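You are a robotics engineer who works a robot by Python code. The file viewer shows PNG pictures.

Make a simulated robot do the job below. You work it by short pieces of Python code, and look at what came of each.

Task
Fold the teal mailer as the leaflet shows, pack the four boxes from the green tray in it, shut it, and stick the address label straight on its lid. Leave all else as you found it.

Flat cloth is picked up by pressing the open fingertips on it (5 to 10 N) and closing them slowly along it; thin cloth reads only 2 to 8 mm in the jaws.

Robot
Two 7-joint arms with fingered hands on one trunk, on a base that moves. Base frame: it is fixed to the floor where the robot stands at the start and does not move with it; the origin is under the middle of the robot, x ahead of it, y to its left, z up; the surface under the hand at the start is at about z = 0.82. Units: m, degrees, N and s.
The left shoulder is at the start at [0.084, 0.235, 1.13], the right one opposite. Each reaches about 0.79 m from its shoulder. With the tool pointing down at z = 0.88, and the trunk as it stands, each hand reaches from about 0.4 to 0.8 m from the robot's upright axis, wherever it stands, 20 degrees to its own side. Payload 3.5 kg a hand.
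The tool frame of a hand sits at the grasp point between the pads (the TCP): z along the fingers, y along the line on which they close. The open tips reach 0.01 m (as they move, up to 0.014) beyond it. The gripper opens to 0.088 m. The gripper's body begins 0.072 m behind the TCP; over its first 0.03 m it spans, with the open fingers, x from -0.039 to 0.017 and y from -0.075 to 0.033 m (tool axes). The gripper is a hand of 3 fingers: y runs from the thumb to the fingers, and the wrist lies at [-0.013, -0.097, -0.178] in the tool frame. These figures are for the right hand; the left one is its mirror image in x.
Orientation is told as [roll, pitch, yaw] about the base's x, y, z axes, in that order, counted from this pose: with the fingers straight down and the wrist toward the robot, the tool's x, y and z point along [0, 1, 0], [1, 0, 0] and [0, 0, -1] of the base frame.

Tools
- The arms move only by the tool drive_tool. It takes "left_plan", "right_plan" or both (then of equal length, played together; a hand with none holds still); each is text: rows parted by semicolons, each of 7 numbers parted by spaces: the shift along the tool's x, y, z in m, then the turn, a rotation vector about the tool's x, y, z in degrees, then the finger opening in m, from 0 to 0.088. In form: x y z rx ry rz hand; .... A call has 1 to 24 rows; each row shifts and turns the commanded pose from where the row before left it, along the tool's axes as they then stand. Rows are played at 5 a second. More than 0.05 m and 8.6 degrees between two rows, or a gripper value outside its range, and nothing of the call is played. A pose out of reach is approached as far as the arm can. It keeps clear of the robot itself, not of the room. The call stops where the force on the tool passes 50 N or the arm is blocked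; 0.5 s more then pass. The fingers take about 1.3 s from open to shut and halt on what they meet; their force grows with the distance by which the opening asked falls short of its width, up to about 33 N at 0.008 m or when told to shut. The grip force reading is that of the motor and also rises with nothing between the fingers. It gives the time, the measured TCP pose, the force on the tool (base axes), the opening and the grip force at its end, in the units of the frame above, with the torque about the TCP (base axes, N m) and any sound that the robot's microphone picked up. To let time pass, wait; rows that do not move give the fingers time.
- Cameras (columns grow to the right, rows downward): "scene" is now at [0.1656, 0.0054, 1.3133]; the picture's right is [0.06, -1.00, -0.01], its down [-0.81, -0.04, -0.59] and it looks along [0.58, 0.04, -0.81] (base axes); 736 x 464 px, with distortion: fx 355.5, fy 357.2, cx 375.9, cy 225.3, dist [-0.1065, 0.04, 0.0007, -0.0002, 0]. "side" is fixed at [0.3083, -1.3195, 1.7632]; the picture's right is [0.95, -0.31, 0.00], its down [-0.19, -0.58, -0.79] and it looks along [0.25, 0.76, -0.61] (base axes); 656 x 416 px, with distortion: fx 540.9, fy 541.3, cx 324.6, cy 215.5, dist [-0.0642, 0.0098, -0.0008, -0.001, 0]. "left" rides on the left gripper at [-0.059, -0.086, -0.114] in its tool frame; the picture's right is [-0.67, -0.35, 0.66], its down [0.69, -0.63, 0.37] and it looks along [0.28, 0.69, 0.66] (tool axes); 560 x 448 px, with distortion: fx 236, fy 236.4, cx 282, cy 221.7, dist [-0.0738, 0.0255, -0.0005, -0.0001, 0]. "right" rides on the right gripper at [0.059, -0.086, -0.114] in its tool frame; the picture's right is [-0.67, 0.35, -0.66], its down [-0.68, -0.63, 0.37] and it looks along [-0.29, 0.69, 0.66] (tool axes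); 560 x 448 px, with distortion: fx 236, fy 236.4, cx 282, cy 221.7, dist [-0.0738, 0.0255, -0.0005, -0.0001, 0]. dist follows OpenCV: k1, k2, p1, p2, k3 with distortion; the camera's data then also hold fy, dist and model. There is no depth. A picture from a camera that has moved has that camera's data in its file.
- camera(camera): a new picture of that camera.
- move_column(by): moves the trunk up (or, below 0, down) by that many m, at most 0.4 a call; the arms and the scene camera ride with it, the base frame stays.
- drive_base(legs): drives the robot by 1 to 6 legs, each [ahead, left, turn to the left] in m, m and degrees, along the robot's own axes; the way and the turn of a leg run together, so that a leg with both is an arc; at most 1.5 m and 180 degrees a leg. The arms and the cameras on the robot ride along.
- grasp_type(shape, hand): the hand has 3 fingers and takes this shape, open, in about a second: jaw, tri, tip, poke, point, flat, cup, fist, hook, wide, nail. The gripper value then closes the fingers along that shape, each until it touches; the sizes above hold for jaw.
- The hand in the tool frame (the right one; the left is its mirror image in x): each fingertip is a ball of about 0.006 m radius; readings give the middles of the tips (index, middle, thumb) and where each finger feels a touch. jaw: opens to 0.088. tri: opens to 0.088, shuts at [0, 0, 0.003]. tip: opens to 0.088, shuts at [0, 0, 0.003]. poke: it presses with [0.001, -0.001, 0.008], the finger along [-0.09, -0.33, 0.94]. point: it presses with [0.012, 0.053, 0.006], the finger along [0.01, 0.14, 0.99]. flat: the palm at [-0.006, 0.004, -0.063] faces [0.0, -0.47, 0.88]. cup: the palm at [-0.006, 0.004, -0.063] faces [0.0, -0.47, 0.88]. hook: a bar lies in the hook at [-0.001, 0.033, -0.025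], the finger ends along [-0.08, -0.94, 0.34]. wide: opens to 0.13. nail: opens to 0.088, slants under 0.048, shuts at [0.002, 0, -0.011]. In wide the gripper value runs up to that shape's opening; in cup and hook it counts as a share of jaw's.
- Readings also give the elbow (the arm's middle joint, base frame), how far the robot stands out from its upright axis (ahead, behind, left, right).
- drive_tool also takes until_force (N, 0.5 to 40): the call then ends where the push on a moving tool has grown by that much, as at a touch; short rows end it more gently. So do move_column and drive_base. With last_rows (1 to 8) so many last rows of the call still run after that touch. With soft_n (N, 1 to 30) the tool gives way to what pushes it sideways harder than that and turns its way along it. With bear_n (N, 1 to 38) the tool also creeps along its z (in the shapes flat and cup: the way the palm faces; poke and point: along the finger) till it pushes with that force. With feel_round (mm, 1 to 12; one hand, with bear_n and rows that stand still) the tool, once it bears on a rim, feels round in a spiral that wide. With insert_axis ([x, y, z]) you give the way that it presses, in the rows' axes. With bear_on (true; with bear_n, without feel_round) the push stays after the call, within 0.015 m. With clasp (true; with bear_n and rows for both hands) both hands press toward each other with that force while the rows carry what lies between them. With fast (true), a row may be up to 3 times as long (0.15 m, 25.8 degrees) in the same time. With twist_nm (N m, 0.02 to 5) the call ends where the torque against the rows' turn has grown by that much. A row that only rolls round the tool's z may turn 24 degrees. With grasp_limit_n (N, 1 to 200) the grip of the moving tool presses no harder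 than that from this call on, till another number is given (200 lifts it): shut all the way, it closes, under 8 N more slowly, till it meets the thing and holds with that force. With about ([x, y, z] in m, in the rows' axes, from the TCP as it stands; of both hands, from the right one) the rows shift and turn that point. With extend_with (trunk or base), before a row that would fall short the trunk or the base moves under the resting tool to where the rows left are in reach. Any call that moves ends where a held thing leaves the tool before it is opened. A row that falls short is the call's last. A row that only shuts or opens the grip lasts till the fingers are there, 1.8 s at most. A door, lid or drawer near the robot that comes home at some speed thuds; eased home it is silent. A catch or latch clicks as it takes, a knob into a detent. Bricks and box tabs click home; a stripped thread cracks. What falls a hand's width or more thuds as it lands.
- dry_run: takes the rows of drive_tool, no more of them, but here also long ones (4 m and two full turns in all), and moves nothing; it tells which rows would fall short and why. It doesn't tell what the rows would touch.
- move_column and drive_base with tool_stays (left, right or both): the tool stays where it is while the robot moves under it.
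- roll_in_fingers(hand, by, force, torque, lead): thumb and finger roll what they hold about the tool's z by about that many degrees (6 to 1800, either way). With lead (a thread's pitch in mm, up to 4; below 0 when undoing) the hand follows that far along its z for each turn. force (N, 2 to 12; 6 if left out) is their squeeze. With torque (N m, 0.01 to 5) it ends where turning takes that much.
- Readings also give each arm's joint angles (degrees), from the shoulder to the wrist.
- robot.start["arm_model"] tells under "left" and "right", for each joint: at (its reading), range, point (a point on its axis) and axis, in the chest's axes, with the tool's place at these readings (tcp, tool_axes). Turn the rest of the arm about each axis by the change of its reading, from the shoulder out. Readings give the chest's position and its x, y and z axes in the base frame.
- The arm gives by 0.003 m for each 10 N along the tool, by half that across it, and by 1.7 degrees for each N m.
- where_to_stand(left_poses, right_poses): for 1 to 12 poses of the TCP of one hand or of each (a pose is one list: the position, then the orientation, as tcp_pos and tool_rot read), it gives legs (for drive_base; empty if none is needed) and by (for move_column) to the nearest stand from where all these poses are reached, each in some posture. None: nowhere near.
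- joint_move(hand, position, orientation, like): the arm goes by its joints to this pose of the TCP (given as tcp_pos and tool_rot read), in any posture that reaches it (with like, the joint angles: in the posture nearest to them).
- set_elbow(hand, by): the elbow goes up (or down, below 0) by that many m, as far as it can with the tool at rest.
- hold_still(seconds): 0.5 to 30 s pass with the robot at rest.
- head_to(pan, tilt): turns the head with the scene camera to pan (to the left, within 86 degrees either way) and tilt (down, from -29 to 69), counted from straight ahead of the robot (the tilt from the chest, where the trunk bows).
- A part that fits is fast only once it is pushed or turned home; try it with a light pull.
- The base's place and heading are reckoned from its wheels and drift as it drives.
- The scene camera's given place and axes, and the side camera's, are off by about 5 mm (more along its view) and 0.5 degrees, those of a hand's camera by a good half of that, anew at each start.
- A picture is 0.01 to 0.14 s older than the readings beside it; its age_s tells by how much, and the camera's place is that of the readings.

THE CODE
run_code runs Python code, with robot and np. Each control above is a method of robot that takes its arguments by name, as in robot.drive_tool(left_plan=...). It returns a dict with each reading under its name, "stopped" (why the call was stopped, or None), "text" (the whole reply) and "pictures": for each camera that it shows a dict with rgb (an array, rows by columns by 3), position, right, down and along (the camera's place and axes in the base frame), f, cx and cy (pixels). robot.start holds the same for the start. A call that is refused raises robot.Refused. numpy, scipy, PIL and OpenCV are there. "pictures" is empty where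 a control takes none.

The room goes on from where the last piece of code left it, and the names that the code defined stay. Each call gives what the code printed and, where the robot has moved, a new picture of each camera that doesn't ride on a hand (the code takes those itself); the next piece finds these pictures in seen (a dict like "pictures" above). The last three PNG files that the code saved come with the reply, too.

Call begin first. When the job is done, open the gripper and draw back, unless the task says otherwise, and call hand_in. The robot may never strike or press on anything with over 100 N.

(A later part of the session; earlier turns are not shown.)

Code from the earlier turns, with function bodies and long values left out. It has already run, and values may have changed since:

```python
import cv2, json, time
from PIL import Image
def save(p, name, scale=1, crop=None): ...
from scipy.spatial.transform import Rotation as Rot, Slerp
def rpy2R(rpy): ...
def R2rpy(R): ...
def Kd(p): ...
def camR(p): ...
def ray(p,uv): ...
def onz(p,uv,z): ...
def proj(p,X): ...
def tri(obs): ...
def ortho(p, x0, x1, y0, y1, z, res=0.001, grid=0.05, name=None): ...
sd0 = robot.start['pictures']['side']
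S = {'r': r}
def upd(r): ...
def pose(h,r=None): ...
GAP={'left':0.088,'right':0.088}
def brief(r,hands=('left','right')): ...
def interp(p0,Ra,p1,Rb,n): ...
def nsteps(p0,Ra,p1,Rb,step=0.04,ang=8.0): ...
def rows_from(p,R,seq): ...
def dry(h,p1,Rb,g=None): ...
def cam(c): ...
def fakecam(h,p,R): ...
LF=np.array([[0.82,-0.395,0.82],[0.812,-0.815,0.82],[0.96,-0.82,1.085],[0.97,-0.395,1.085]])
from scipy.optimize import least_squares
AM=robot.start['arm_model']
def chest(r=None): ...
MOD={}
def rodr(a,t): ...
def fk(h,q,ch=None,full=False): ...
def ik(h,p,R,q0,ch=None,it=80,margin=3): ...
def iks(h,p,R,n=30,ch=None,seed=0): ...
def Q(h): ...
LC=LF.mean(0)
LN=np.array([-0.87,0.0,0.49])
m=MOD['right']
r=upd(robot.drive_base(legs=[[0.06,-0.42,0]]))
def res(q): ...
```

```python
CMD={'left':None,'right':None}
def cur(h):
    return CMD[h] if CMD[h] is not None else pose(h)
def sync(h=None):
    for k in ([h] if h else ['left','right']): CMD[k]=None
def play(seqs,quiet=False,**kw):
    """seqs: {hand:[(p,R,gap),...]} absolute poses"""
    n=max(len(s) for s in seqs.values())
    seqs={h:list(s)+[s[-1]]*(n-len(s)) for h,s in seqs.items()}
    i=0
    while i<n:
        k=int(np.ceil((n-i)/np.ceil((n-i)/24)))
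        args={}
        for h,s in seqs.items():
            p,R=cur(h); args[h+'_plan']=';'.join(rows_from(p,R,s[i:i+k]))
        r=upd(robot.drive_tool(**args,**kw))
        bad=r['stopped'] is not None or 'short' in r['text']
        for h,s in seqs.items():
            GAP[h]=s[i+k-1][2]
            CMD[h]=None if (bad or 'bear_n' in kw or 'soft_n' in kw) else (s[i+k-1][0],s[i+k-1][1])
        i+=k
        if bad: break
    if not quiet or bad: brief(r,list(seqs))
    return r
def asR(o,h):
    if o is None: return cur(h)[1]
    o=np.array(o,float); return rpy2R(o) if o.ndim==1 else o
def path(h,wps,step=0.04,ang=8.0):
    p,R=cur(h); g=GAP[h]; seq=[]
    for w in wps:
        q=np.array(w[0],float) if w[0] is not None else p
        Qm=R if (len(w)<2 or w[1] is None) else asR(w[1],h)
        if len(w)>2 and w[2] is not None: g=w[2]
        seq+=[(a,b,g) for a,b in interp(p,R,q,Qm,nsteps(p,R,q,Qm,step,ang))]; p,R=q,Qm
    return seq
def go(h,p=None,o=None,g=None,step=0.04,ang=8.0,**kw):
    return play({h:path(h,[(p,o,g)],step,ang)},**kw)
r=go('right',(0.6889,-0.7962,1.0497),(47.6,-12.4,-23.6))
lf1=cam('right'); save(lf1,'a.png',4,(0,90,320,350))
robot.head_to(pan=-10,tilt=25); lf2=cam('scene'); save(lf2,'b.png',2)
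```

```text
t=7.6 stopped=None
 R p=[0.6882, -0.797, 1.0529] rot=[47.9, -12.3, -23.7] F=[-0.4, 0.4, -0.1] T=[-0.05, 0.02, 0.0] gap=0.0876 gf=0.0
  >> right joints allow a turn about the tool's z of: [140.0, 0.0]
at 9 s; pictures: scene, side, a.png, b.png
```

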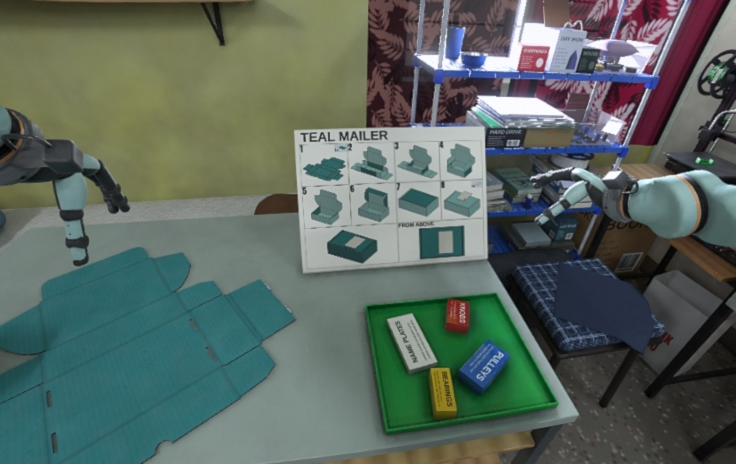

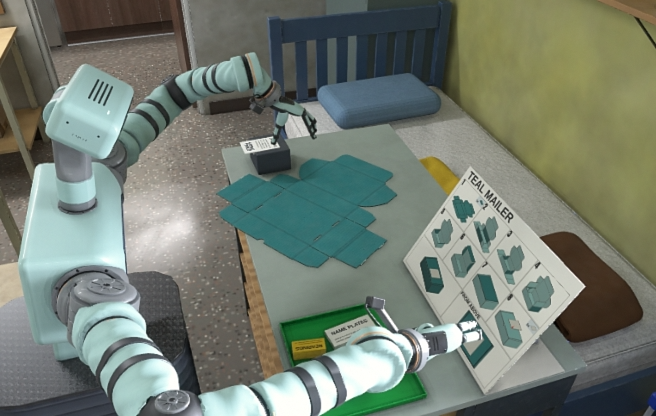

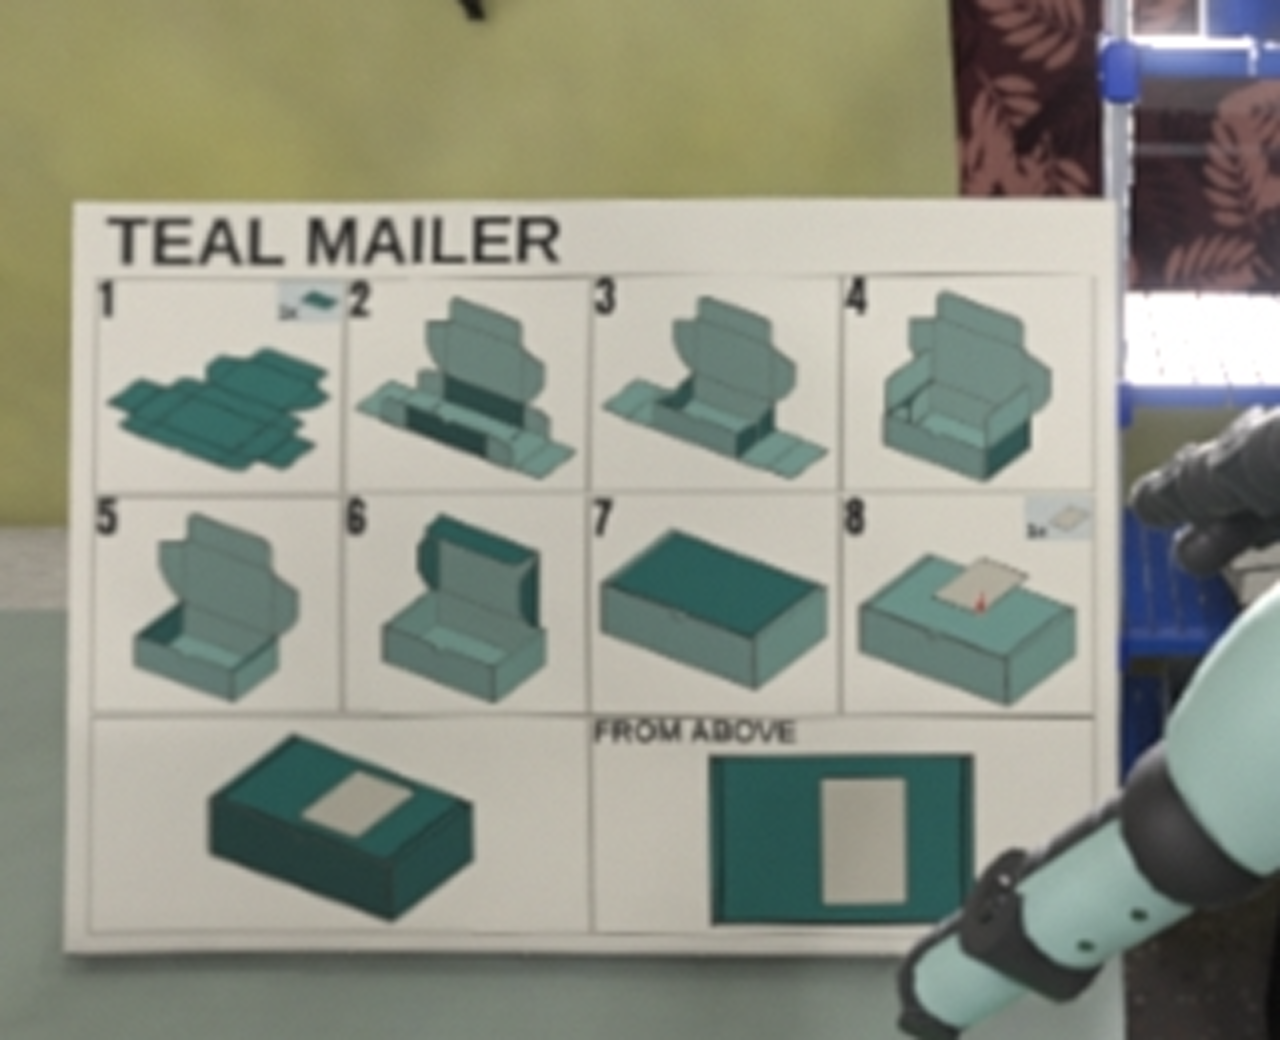

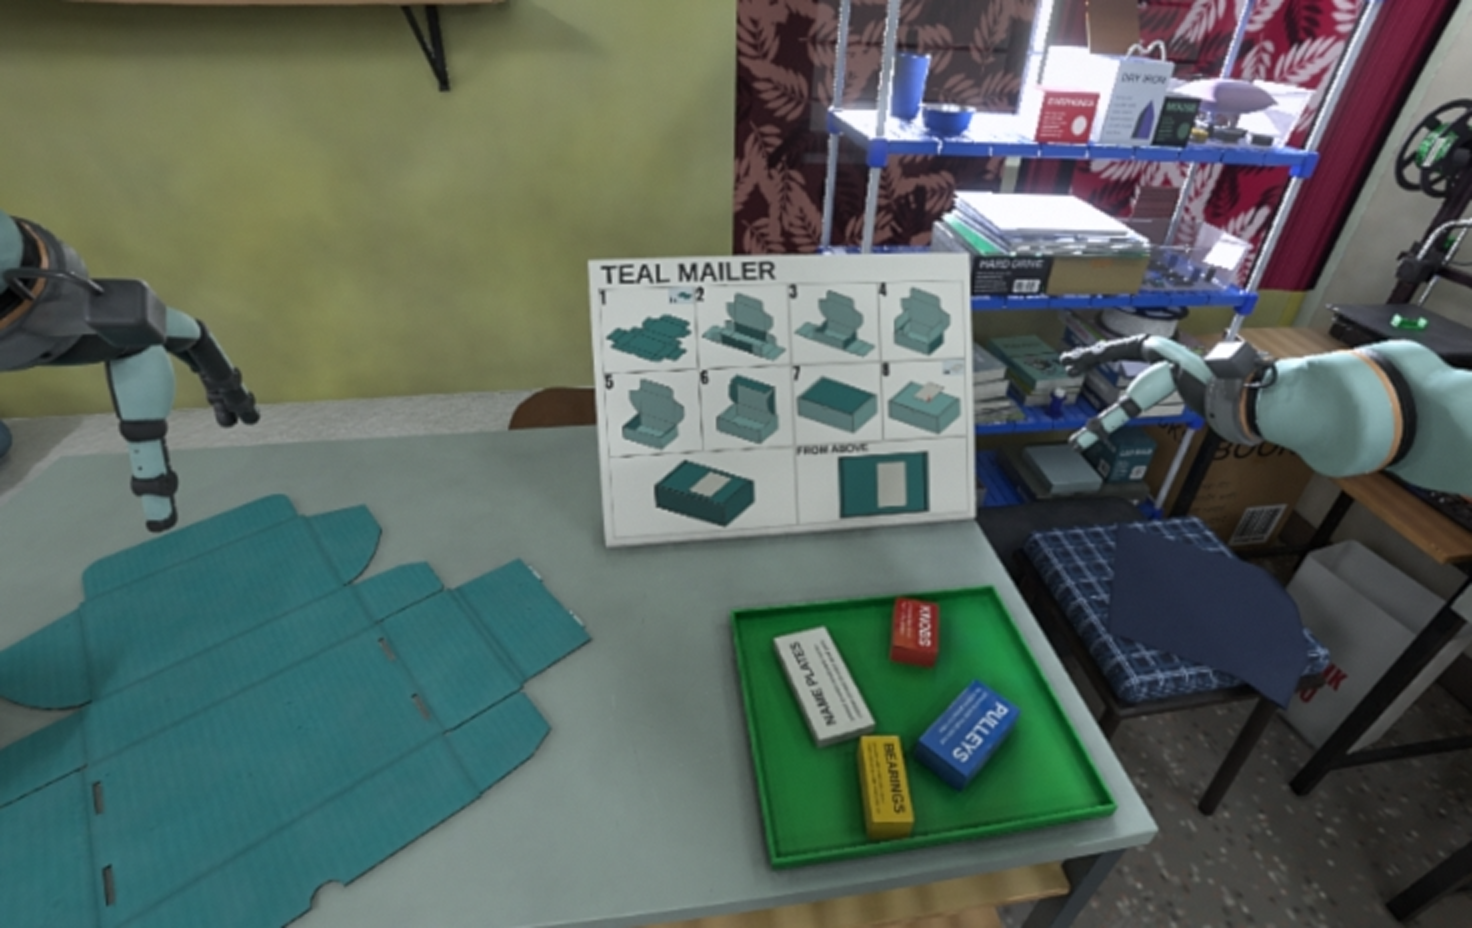

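```python
upd(robot.head_to(pan=-20,tilt=45)); tr1=cam('scene'); sd1=cam('side')
save(tr1,'a.png',4,(280,120,560,350))
save(sd0,'b.png',6,(270,290,440,416))
_=ortho(tr1,0.42,0.75,-0.82,-0.46,0.85,res=0.0004,name='c.png')
```

```text
at 10 s; pictures: scene, side, a.png, b.png, c.png
```

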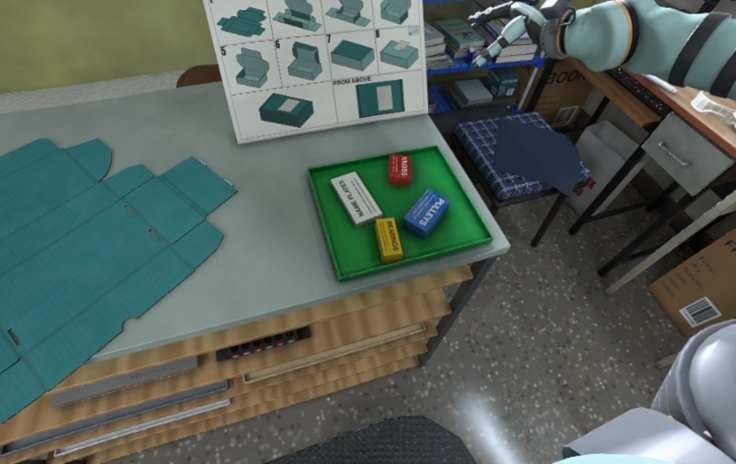

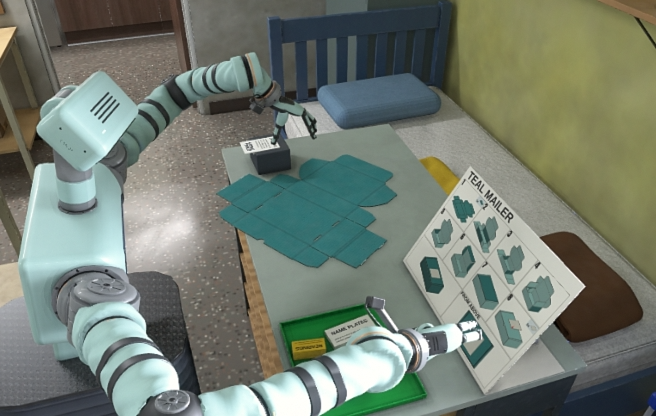

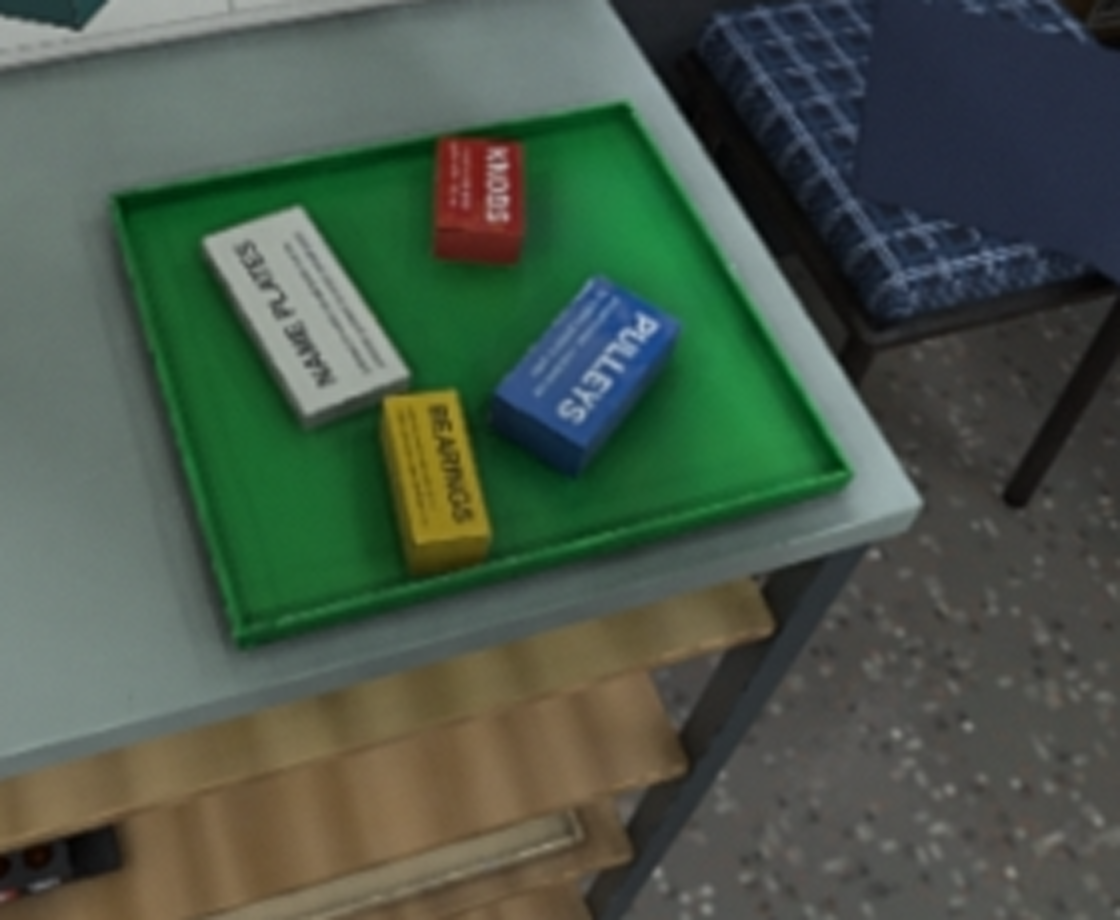

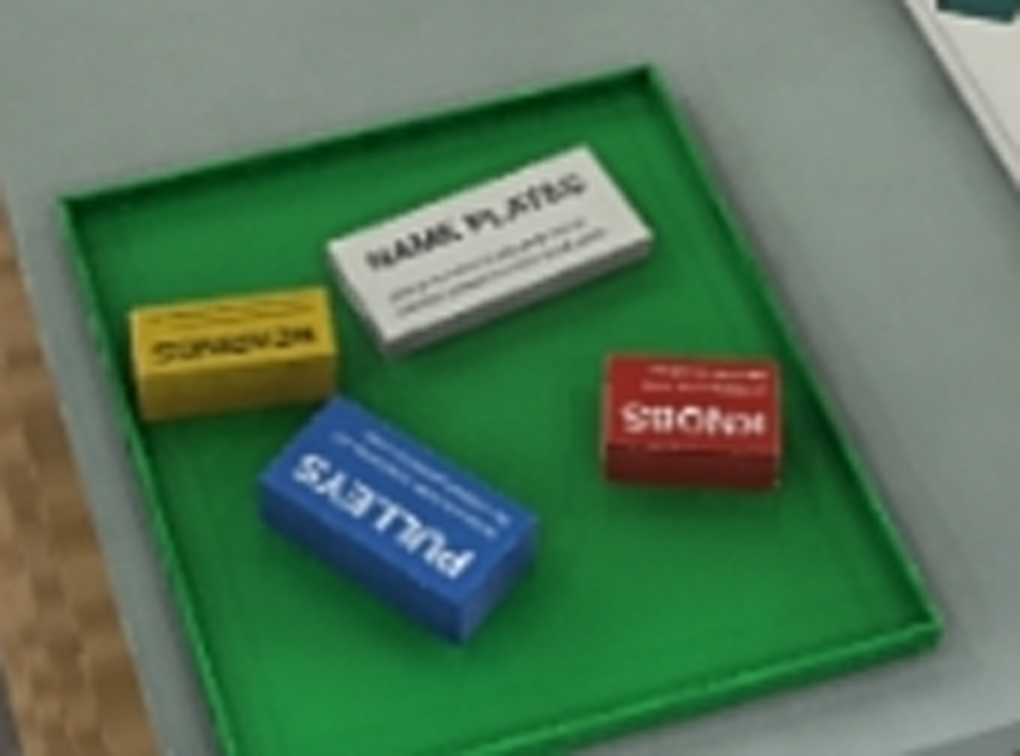

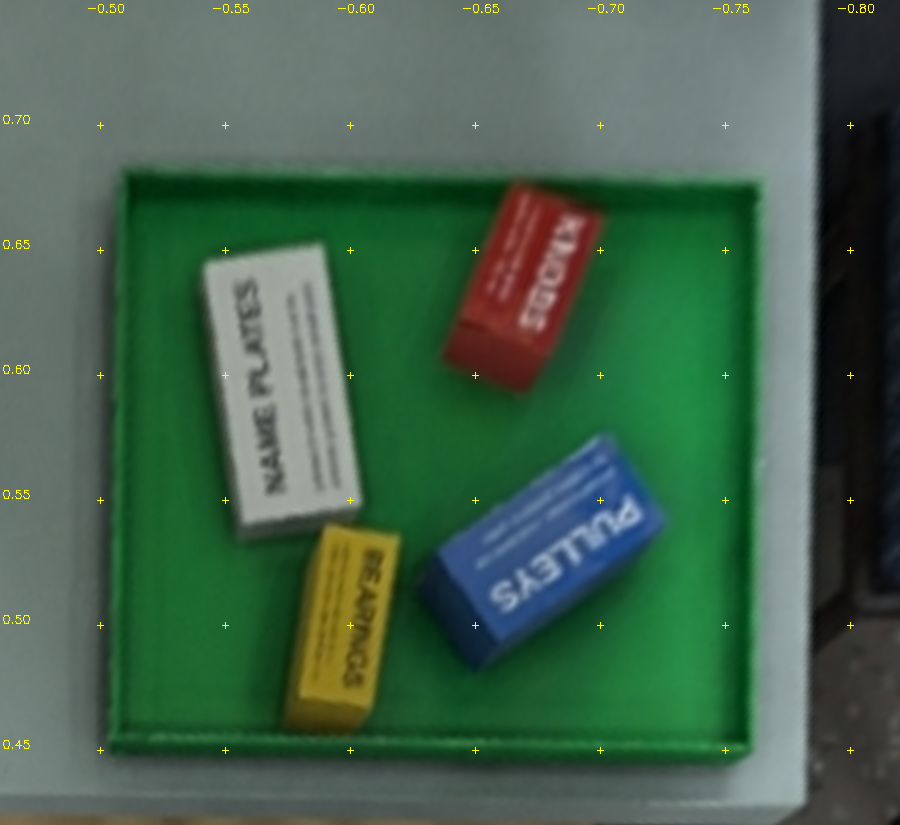

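```python
r=go('right',(0.56,-0.66,1.15),(0,0,0))
r=upd(robot.drive_base(legs=[[-0.02,0.25,-0.6]])); sync(); print(r['robot x, y, heading'])
bx,by,bh=r['robot x, y, heading']
try:
    r=upd(robot.joint_move(hand='right',position=[bx+0.50,by-0.235,1.14],orientation=[0,0,0],like=[86.6,73.2,-42.1,110,111.6,-112.8,91])); sync(); brief(r)
except robot.Refused as e: print(e)
print(Q('right'),Q('left'))
upd(robot.head_to(pan=0,tilt=40))
```

```text
t=12.1 stopped=None
 R p=[0.5578, -0.6596, 1.1516] rot=[0.1, 0.0, -0.1] F=[-0.3, -0.2, 0.2] T=[-0.01, -0.01, -0.05] gap=0.0876 gf=0.0
  >> right joints allow a turn about the tool's z of: [160.0, -20.0]
[0.0367, -0.1784, -0.0]
t=18.7 stopped=None
 L p=[0.5714, 0.0579, 1.1161] rot=[0.0, 0.3, 0.2] F=[0.1, -0.2, 0.9] T=[0.01, -0.02, -0.02] gap=0.0878 gf=0.0
 R p=[0.5372, -0.4135, 1.1391] rot=[0.0, 0.0, 0.2] F=[-0.2, 0.0, -0.2] T=[0.0, 0.03, 0.02] gap=0.0877 gf=0.1
[  92.    79.9  -43.9  115.3  119.1 -113.3   93.8] [  87.2   73.4  -42.3  110.   112.1 -113.    91.1]
at 20 s; pictures: scene, side
```

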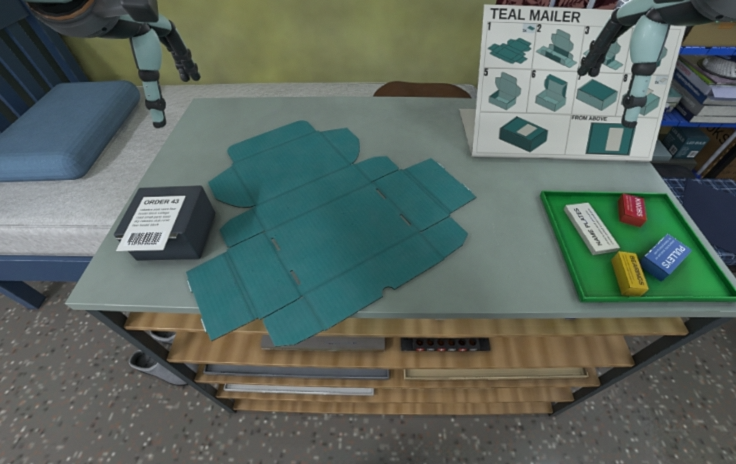

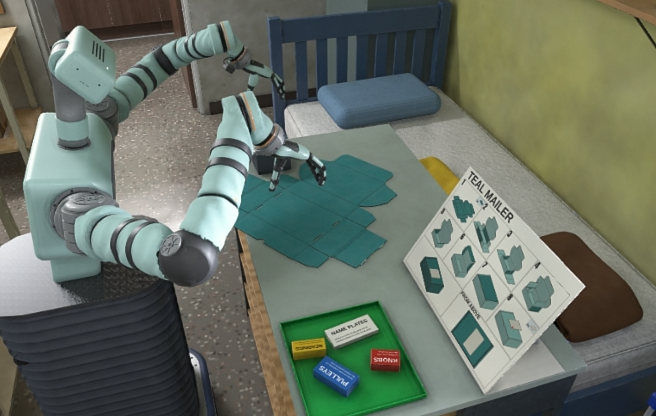

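```python
sc2=cam('scene')
r=go('right',(0.46,-0.17,1.04),(0,0,90))
upd(robot.head_to(pan=-5,tilt=25))
ims=[]; SH={}
def handview(p,h,res=0.0005):
    # resample on the tool's y-z plane
    P,R=pose(h); ys=np.arange(0.12,-0.14,-res); zs=np.arange(-0.2,0.03,res)
    Z,Y=np.meshgrid(zs,ys,indexing='ij'); X=P+Y.reshape(-1,1)*R[:,1]+Z.reshape(-1,1)*R[:,2]
    uv=proj(p,X).astype(np.float32); im=cv2.remap(p['rgb'],uv[:,0].reshape(Y.shape),uv[:,1].reshape(Y.shape),cv2.INTER_CUBIC)
    for y in np.arange(-0.12,0.121,0.02):
        for z in np.arange(-0.2,0.021,0.02):
            cv2.drawMarker(im,(int(round((0.12-y)/res)),int(round((z+0.2)/res))),(255,0,0) if abs(y)<1e-6 or abs(z)<1e-6 else (255,255,0),cv2.MARKER_CROSS,5,1)
    return im
for sh,g in [('jaw',0.088),('jaw',0.0),('poke',None),('point',None),('flat',None),('nail',0.04)]:
    r=upd(robot.grasp_type(shape=sh,hand='right'))
    if g is not None: r=play({'right':[(*cur('right'),g)]*2},quiet=True)
    print(sh,g,r['right_fingertips'],r['right_finger_gap'])
    ims.append(handview(cam('scene'),'right'))
Image.fromarray(np.vstack([np.hstack(ims[:3]),np.hstack(ims[3:])])).save('a.png')
```

```text
t=23.6 stopped=None
 R p=[0.462, -0.1714, 1.0385] rot=[0.2, 0.1, 89.7] F=[0.2, -0.6, 0.4] T=[0.0, 0.04, -0.02] gap=0.0877 gf=0.1
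  >> right joints allow a turn about the tool's z of: [160.0, -50.0]
jaw 0.088 [[0.0038, 0.0493, 0.0021], [-0.0092, 0.0509, 0.0033], [-0.0005, -0.051, 0.001]] 0.0877
jaw 0.0 [[0.0033, -0.001, 0.0016], [-0.0087, -0.0003, 0.0024], [-0.0021, -0.002, 0.0011]] 0.0
poke None [[0.0007, 0.0055, 0.0035], [-0.0087, -0.003, -0.0376], [0.0099, 0.0024, -0.032]] 0.0
point None [[0.0114, 0.0556, -0.0014], [-0.008, -0.0063, -0.0429], [0.0156, 0.0282, -0.0222]] 0.0
flat None [[0.0099, 0.0804, -0.0196], [-0.0092, 0.0823, -0.0102], [0.0342, 0.0477, -0.0395]] 0.0802
nail 0.04 [[0.0008, 0.0256, -0.0118], [-0.0073, -0.0033, -0.0392], [-0.0003, -0.0255, -0.0107]] 0.0402
at 38 s; pictures: scene, side, a.png
```

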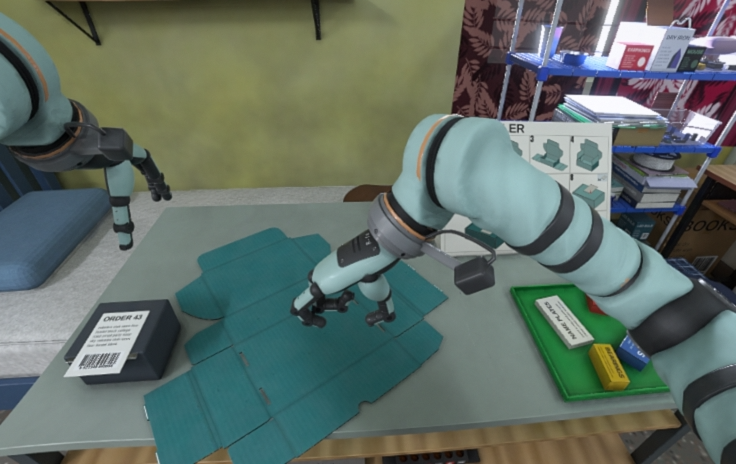

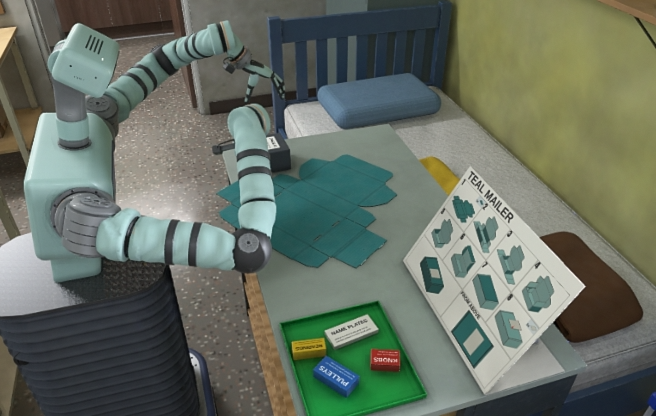

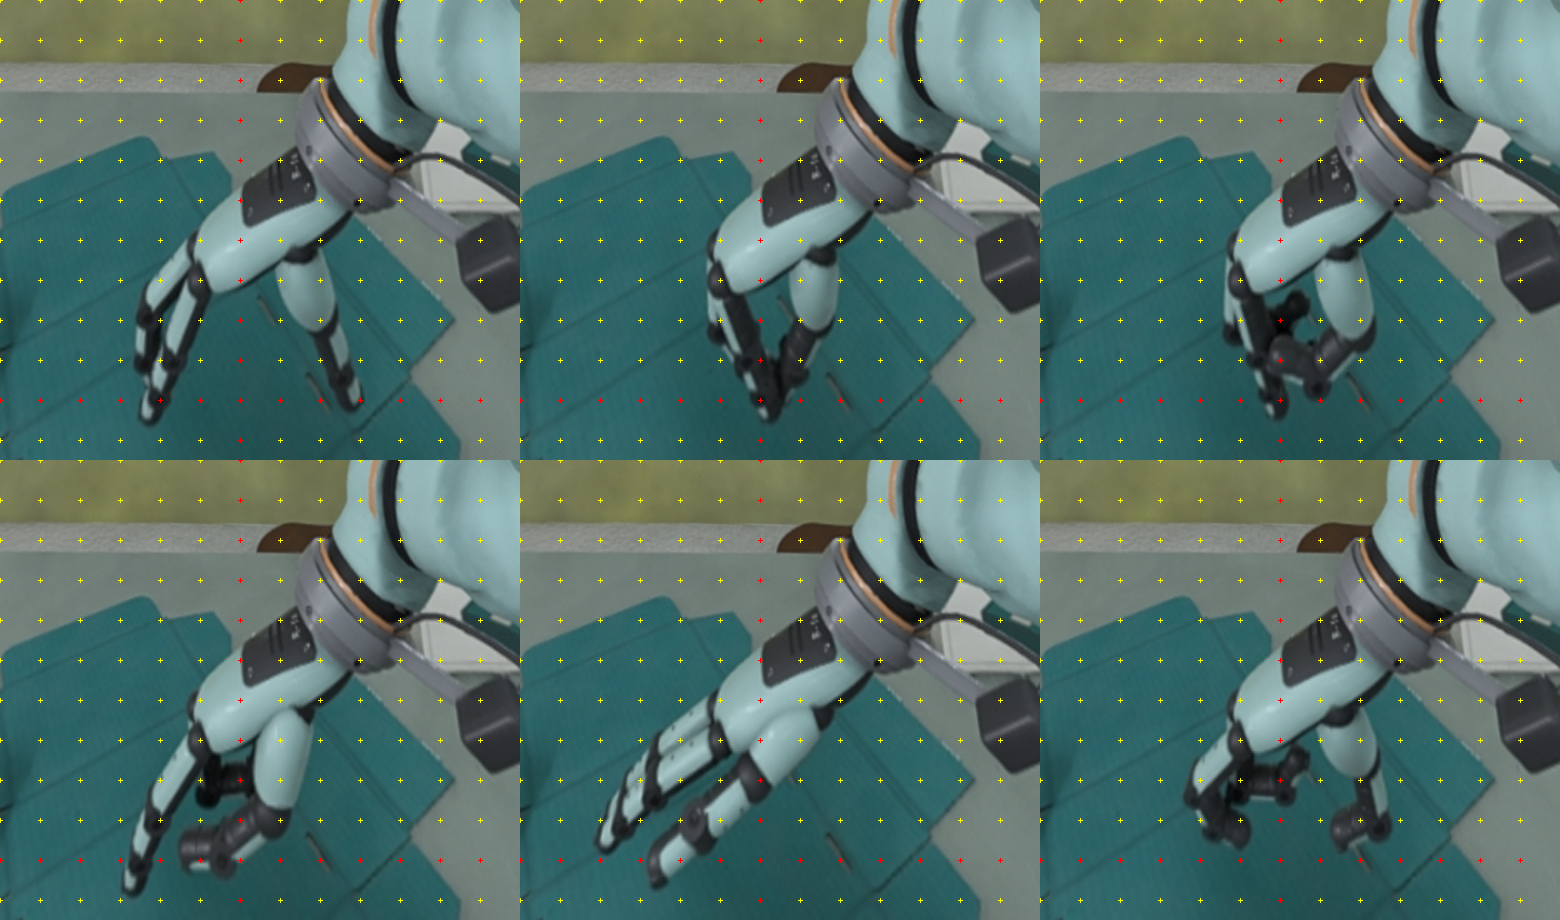

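```python
r=upd(robot.grasp_type(shape='jaw',hand='right')); GAP['right']=0.088
r=go('right',(0.54,-0.43,1.10),(0,0,0))
upd(robot.head_to(pan=5,tilt=42))
sc3=cam('scene')
_=ortho(sc3,0.38,1.0,-0.42,0.2,0.822,res=0.0005,name='a.png')
```

```text
t=42.1 stopped=None
 R p=[0.5406, -0.4323, 1.0998] rot=[-0.1, 0.0, -0.3] F=[1.0, -0.5, 0.5] T=[-0.01, 0.0, 0.02] gap=0.0829 gf=0.0
  >> right joints allow a turn about the tool's z of: [100.0, -90.0]
at 43 s; pictures: scene, side, a.png
```

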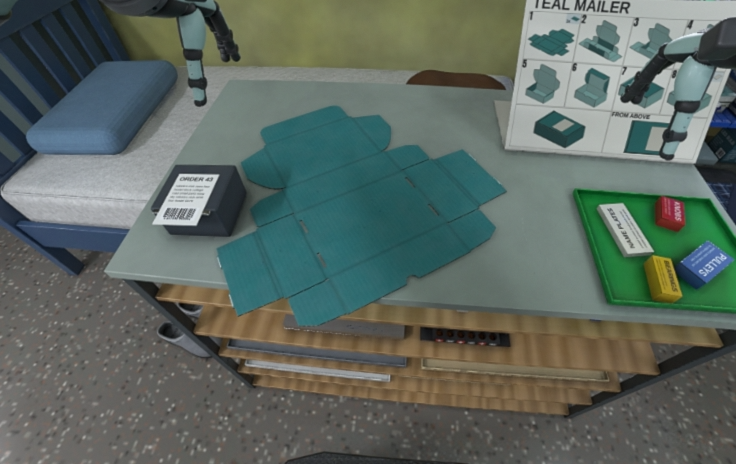

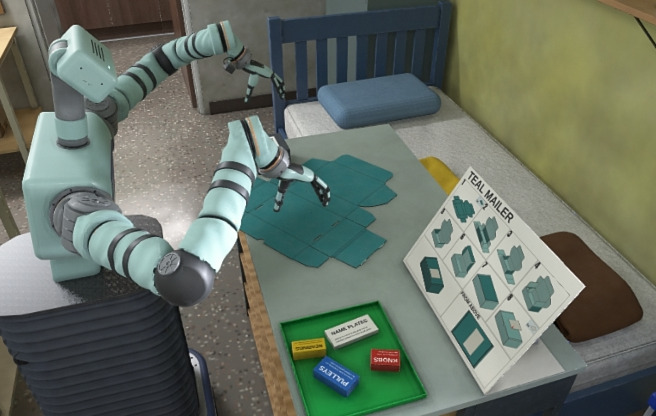

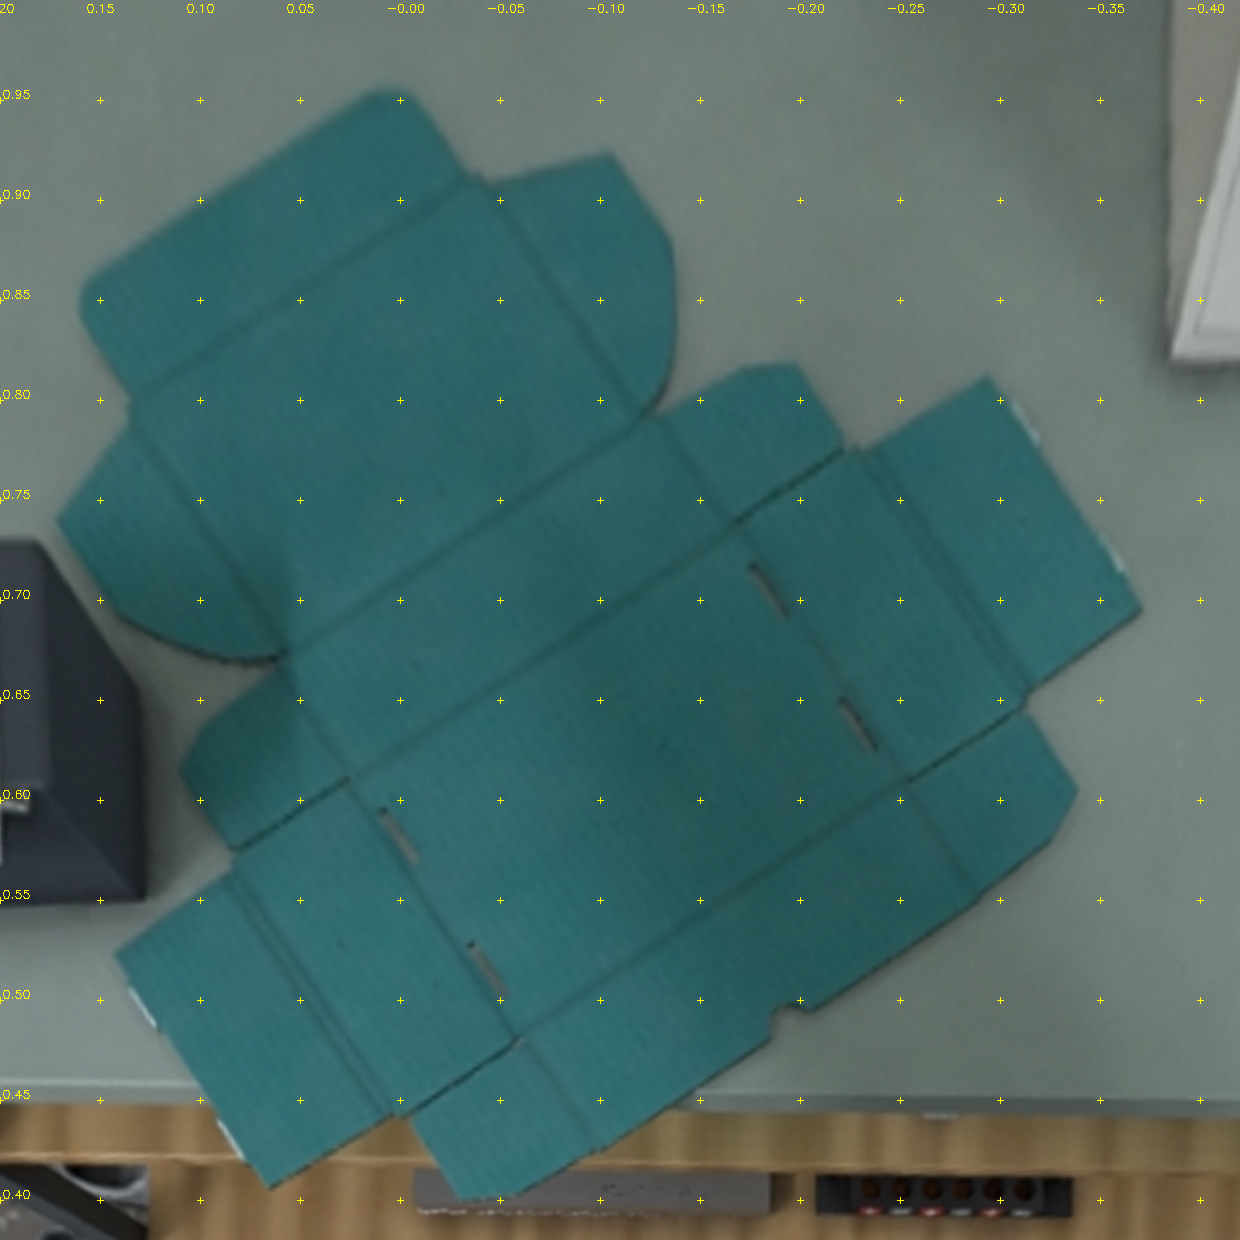

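```python
def tips(h,r=None):
    r=r or S['r']; P,R=pose(h,r); return P+np.array(r[h+'_fingertips'])@R.T
def touch(h,d,f=2.0,step=0.003,**kw):
    p,R=cur(h); d=np.array(d,float); n=min(24,max(1,int(np.ceil(np.linalg.norm(d)/step))))
    return play({h:[(p+d*(i+1)/n,R,GAP[h]) for i in range(n)]},until_force=f,**kw)
r=go('right',(0.55,-0.42,0.85),(0,0,0))
r=touch('right',(0,0,-0.035),2.0); print(tips('right')); print(r['text'])
```

```text
t=45.9 stopped=None
 R p=[0.5494, -0.4224, 0.8508] rot=[-0.1, 0.0, -0.3] F=[0.6, -0.3, 0.3] T=[0.01, -0.03, 0.0] gap=0.0830 gf=0.1
  >> right joints allow a turn about the tool's z of: [50.0, -290.0]
t=48.2 stopped=stopped in row 9 (right hand): the force on the tool changed by as much as was asked; the commanded pose now lies on the row's line, as far along as the tool got
 R p=[0.551, -0.4209, 0.8296] rot=[-0.1, -0.1, -0.3] F=[0.4, -0.5, -1.1] T=[0.02, -0.04, 0.03] gap=0.0830 gf=0.1
  >> right joints allow a turn about the tool's z of: [50.0, -290.0]
  >> stopped in row 9 (right hand): the force on the tool changed by as much as was asked; the commanded pose now lies on the row's line, as far along as the tool got
[[ 0.5999 -0.4161  0.8278]
 [ 0.6005 -0.4303  0.8264]
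 [ 0.5009 -0.4205  0.8288]]
time: 48.2
left_tcp_pos: [0.5718, 0.0581, 1.1148]
left_tool_rot: [0.0, 0.2, 0.2]
left_ft_force: [0.9, -0.3, -0.3]
left_wrist_torque: [-0.03, 0.0, -0.03]
left_finger_gap: 0.0878
left_finger_force: 0.1
left_shape: jaw
left_fingertips: [[-0.0052, 0.0489, 0.0013], [0.0088, 0.0498, 0.0033], [-0.0002, -0.0496, 0.0009]]
left_joint angles: [87.1, 73.3, -42.3, 109.9, 112.0, -112.9, 91.0]
left_elbow: [0.3213, 0.285, 1.1768]
right_tcp_pos: [0.551, -0.4209, 0.8296]
right_tool_rot: [-0.1, -0.1, -0.3]
right_ft_force: [0.4, -0.5, -1.1]
right_wrist_torque: [0.02, -0.04, 0.03]
right_finger_gap: 0.083
right_finger_force: 0.1
right_shape: jaw
right_fingertips: [[0.0051, 0.0489, 0.0019], [-0.0091, 0.0495, 0.0033], [0.0001, -0.0501, 0.0007]]
right_joint angles: [46.3, 66.8, -46.8, 118.7, 61.3, -82.6, 87.6]
right_elbow: [0.2728, -0.6569, 1.0284]
right joints allow a turn about the tool's z of: [50.0, -290.0]
trunk travel left (down, up): [-0.198, 0.256]
robot x, y, heading: [0.0367, -0.1786, -0.0]
stands out: [0.595, 0.245, 0.531, 0.553]
chest position: [0.0672, -0.1769, 1.12]
chest axes: [[0.9843, 0.002, -0.1766], [-0.0021, 1.0, 0.0001], [0.1766, 0.0003, 0.9843]]
head pan, tilt: [4.9, 41.9]
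stopped in row 9 (right hand): the force on the tool changed by as much as was asked; the commanded pose now lies on the row's line, as far along as the tool got
at 48 s; pictures: scene, side
```

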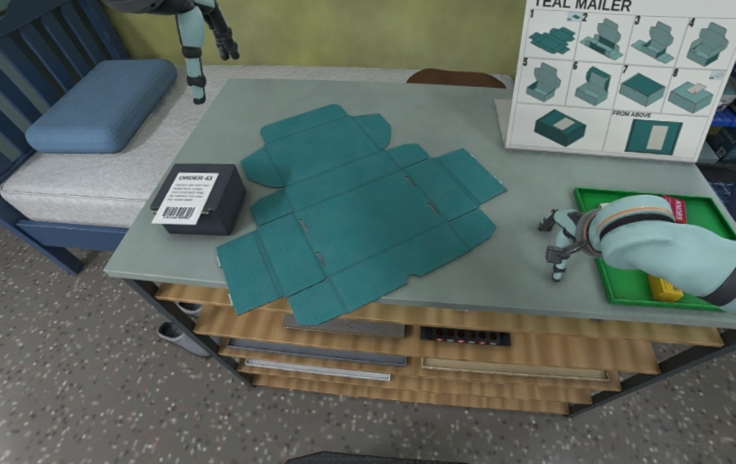

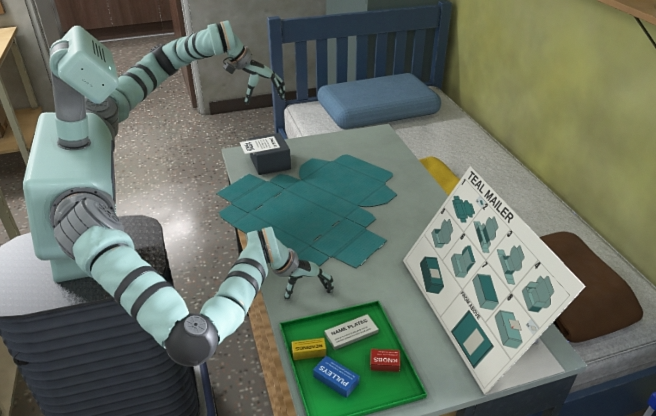

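```python
def still(h,n=4,**kw): return play({h:[(*cur(h),GAP[h])]*n},quiet=True,**kw)
def extra(r):
    return [l for l in r['text'].split('\n') if any(k in l for k in ('touch','feel','mean','sound','heard','click'))]
p,R=cur('right')
for dz in (0.0,0.001,0.002,0.003,0.004,0.005):
    r=play({'right':[(p-np.array([0,0,dz]),R,0.088)]*5},quiet=True)
    print(dz,r['right_tcp_pos'],r['right_ft_force'],tips('right')[:,2],extra(r))
r=go('right',p+[0,0,0.06])
```

```text
0.0 [0.5509, -0.4209, 0.8297] [0.2, -0.5, 0.3] [0.8279 0.8265 0.8289] ['left_mean force: [0.0, -0.34, -0.08]', 'right_mean force: [0.16, -0.2, 0.14]']
0.001 [0.5507, -0.4217, 0.8295] [-0.2, 0.3, 1.7] [0.8278 0.8274 0.8286] ['left_mean force: [0.05, -0.18, -0.03]', 'right_mean force: [-0.01, -0.32, 0.9]', 'right_touch: [-, [-0.0081, 0.0518, 0.0099], -]']
0.002 [0.5504, -0.4213, 0.8295] [-1.2, 0.7, 3.1] [0.8278 0.8275 0.8285] ['left_mean force: [-0.15, -0.06, -0.02]', 'right_mean force: [-1.3, 0.46, 3.29]', 'right_touch: [-, [-0.0084, 0.0529, 0.0101], -]']
0.003 [0.5492, -0.4213, 0.828] [-2.1, -0.6, 4.8] [0.8264 0.8261 0.827 ] ['left_mean force: [-0.09, -0.01, -0.05]', 'right_mean force: [-1.39, 0.14, 4.24]', 'right_touch: [-, [-0.0077, 0.0515, 0.0094], -]']
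0.004 [0.549, -0.4216, 0.8278] [-2.2, -0.9, 7.4] [0.8265 0.8256 0.8265] ['left_mean force: [0.12, 0.03, 0.2]', 'right_mean force: [-2.03, -0.62, 6.76]', 'right_touch: [-, [-0.0075, 0.0523, 0.0094], -]']
0.005 [0.5495, -0.4214, 0.8278] [-3.0, -1.1, 9.6] [0.8267 0.8258 0.8263] ['left_mean force: [-0.13, 0.01, 0.25]', 'right_mean force: [-3.46, -0.85, 9.52]', 'right_touch: [-, [-0.0073, 0.0524, 0.0098], -]']
t=56.7 stopped=None
 R p=[0.5503, -0.4224, 0.8892] rot=[0.0, 0.0, -0.3] F=[-0.6, 0.2, 0.0] T=[-0.01, -0.01, -0.03] gap=0.0878 gf=0.1
  >> right joints allow a turn about the tool's z of: [50.0, -140.0]
at 57 s; pictures: scene, side
```

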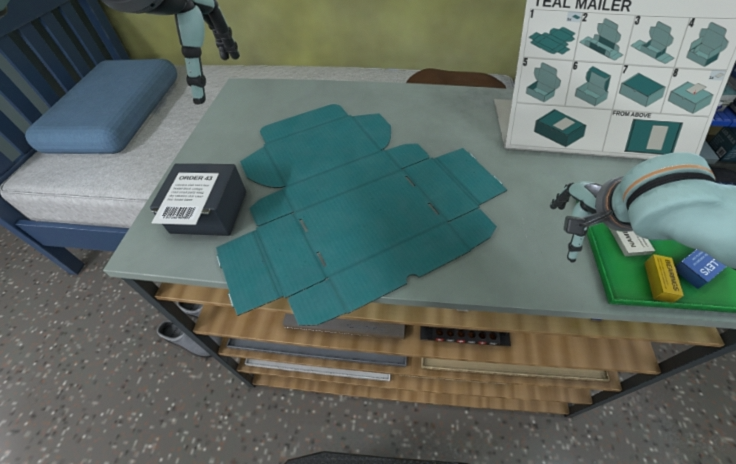

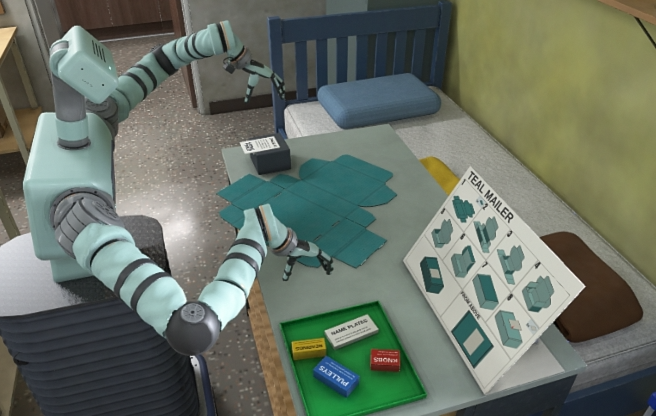

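```python
ZT=0.8195
r=play({'right':path('right',[((0.58,-0.3,0.90),(0,0,20)),((0.61,-0.115,0.87),(0,1.4,45)),((0.61,-0.115,0.845),None)])})
r=touch('right',(0,0,-0.02),1.5,step=0.002); print(tips('right'))
p,R=cur('right')
for dz in (0.001,0.002,0.003):
    r=play({'right':[(p-np.array([0,0,dz]),R,0.088)]*5},quiet=True)
    print(dz,r['right_tcp_pos'],r['right_ft_force'],tips('right')[:,2],extra(r)[1:])
save(cam('right'),'a.png',2)
```

```text
t=59.3 stopped=None
 R p=[0.6071, -0.1158, 0.8443] rot=[-0.1, 1.4, 45.3] F=[0.8, 0.7, 0.1] T=[0.0, 0.06, 0.0] gap=0.0878 gf=0.0
  >> right joints allow a turn about the tool's z of: [110.0, -70.0]
t=61.2 stopped=stopped in row 7 (right hand): the force on the tool changed by as much as was asked; the commanded pose now lies on the row's line, as far along as the tool got
 R p=[0.6086, -0.1159, 0.8347] rot=[-0.1, 1.4, 45.3] F=[0.0, 0.4, 1.1] T=[0.0, 0.02, 0.0] gap=0.0878 gf=0.1
  >> right joints allow a turn about the tool's z of: [110.0, -70.0]
  >> stopped in row 7 (right hand): the force on the tool changed by as much as was asked; the commanded pose now lies on the row's line, as far along as the tool got
[[ 0.6393 -0.0776  0.8316]
 [ 0.6507 -0.0873  0.8315]
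 [ 0.5733 -0.1514  0.8352]]
0.001 [0.6089, -0.1149, 0.8354] [-0.2, 0.5, 2.0] [0.8324 0.8301 0.8358] ['right_mean force: [0.07, 0.07, 1.37]', 'right_touch: [-, [-0.0082, 0.0527, 0.0092], -]']
0.002 [0.609, -0.1159, 0.833] [0.0, -0.3, 2.6] [0.8302 0.8289 0.8333] ['right_mean force: [0.36, 0.59, 2.9]', 'right_touch: [-, [-0.0088, 0.053, 0.0091], -]']
0.003 [0.6092, -0.1155, 0.833] [-0.1, 1.7, 4.0] [0.8302 0.8288 0.8332] ['right_mean force: [0.31, 1.35, 4.17]', 'right_touch: [-, [-0.0085, 0.0531, 0.0082], -]']
at 65 s; pictures: scene, side, a.png
```

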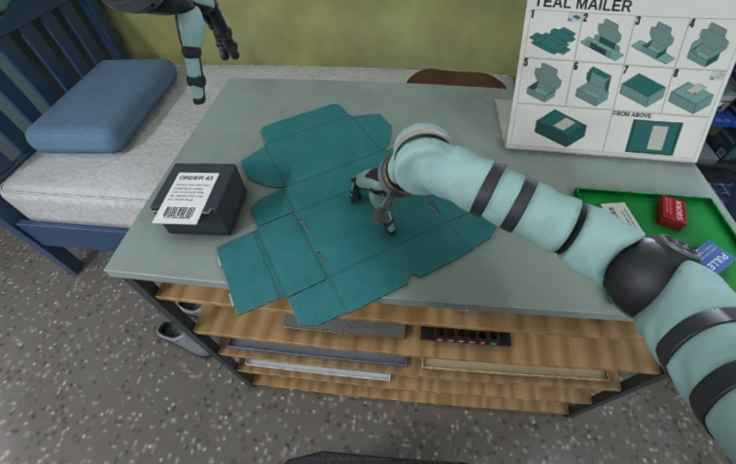

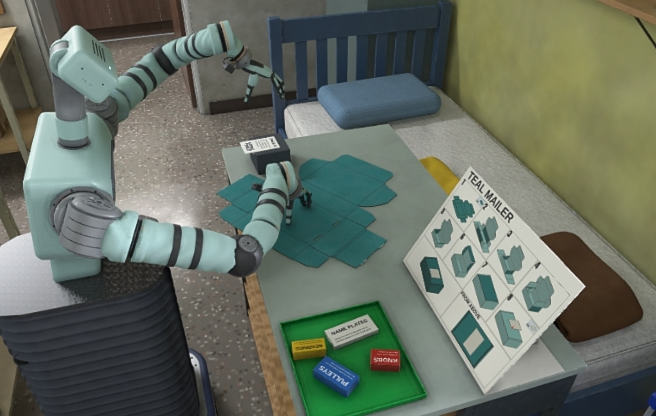

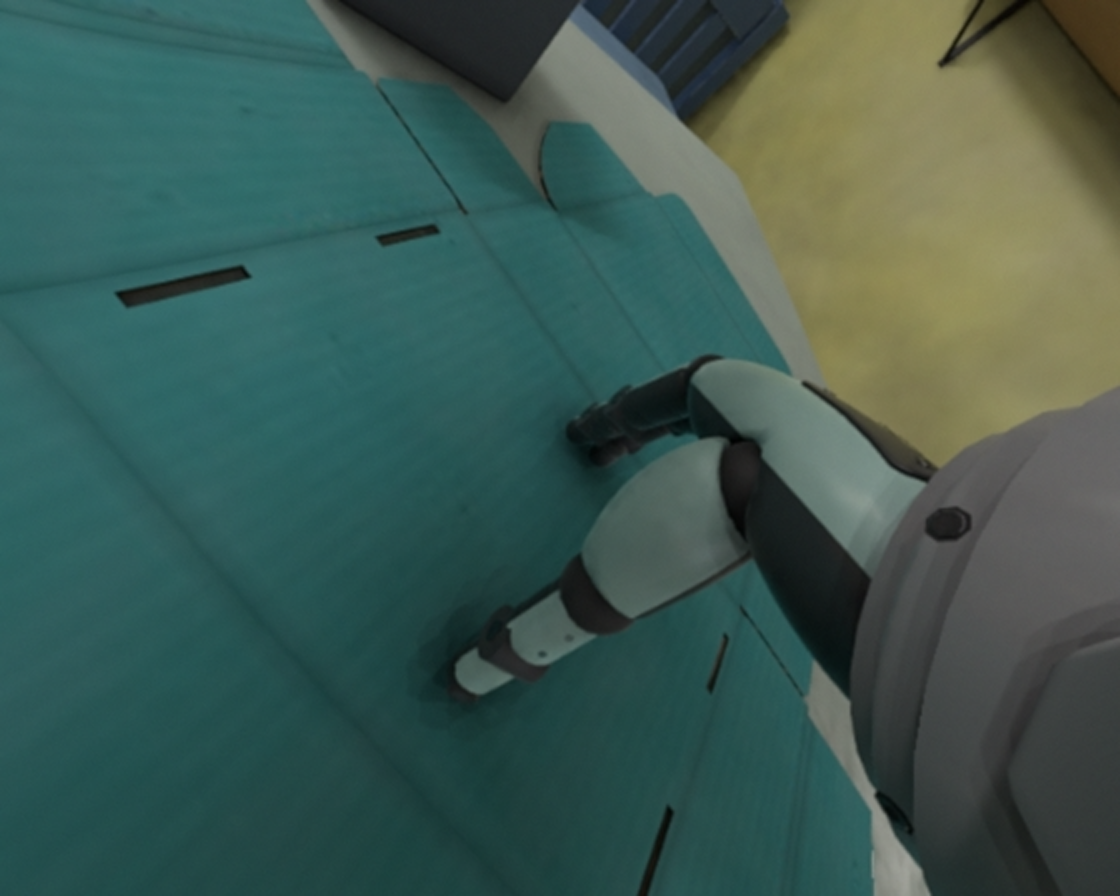

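```python
p=np.array([0.609,-0.116,0.8295])
r=play({'right':[(p+[0,0,0.003],rpy2R((0,-1.6,45.3)),0.088)]*2+[(p,rpy2R((0,-1.6,45.3)),0.088)]*5},quiet=True)
print(r['right_tcp_pos'],r['right_ft_force'],r['right_wrist_torque'],tips('right')[:,2],extra(r)[1:])
```

```text
[0.6078, -0.1162, 0.8318] [-1.5, -1.3, 5.0] [0.07, -0.12, -0.08] [0.8315 0.83   0.8289] ['right_mean force: [-0.39, -1.55, 5.46]', 'right_touch: [-, [-0.0088, 0.0517, 0.0098], [-0.0001, -0.0518, 0.0062]]']
at 67 s; pictures: scene, side
```

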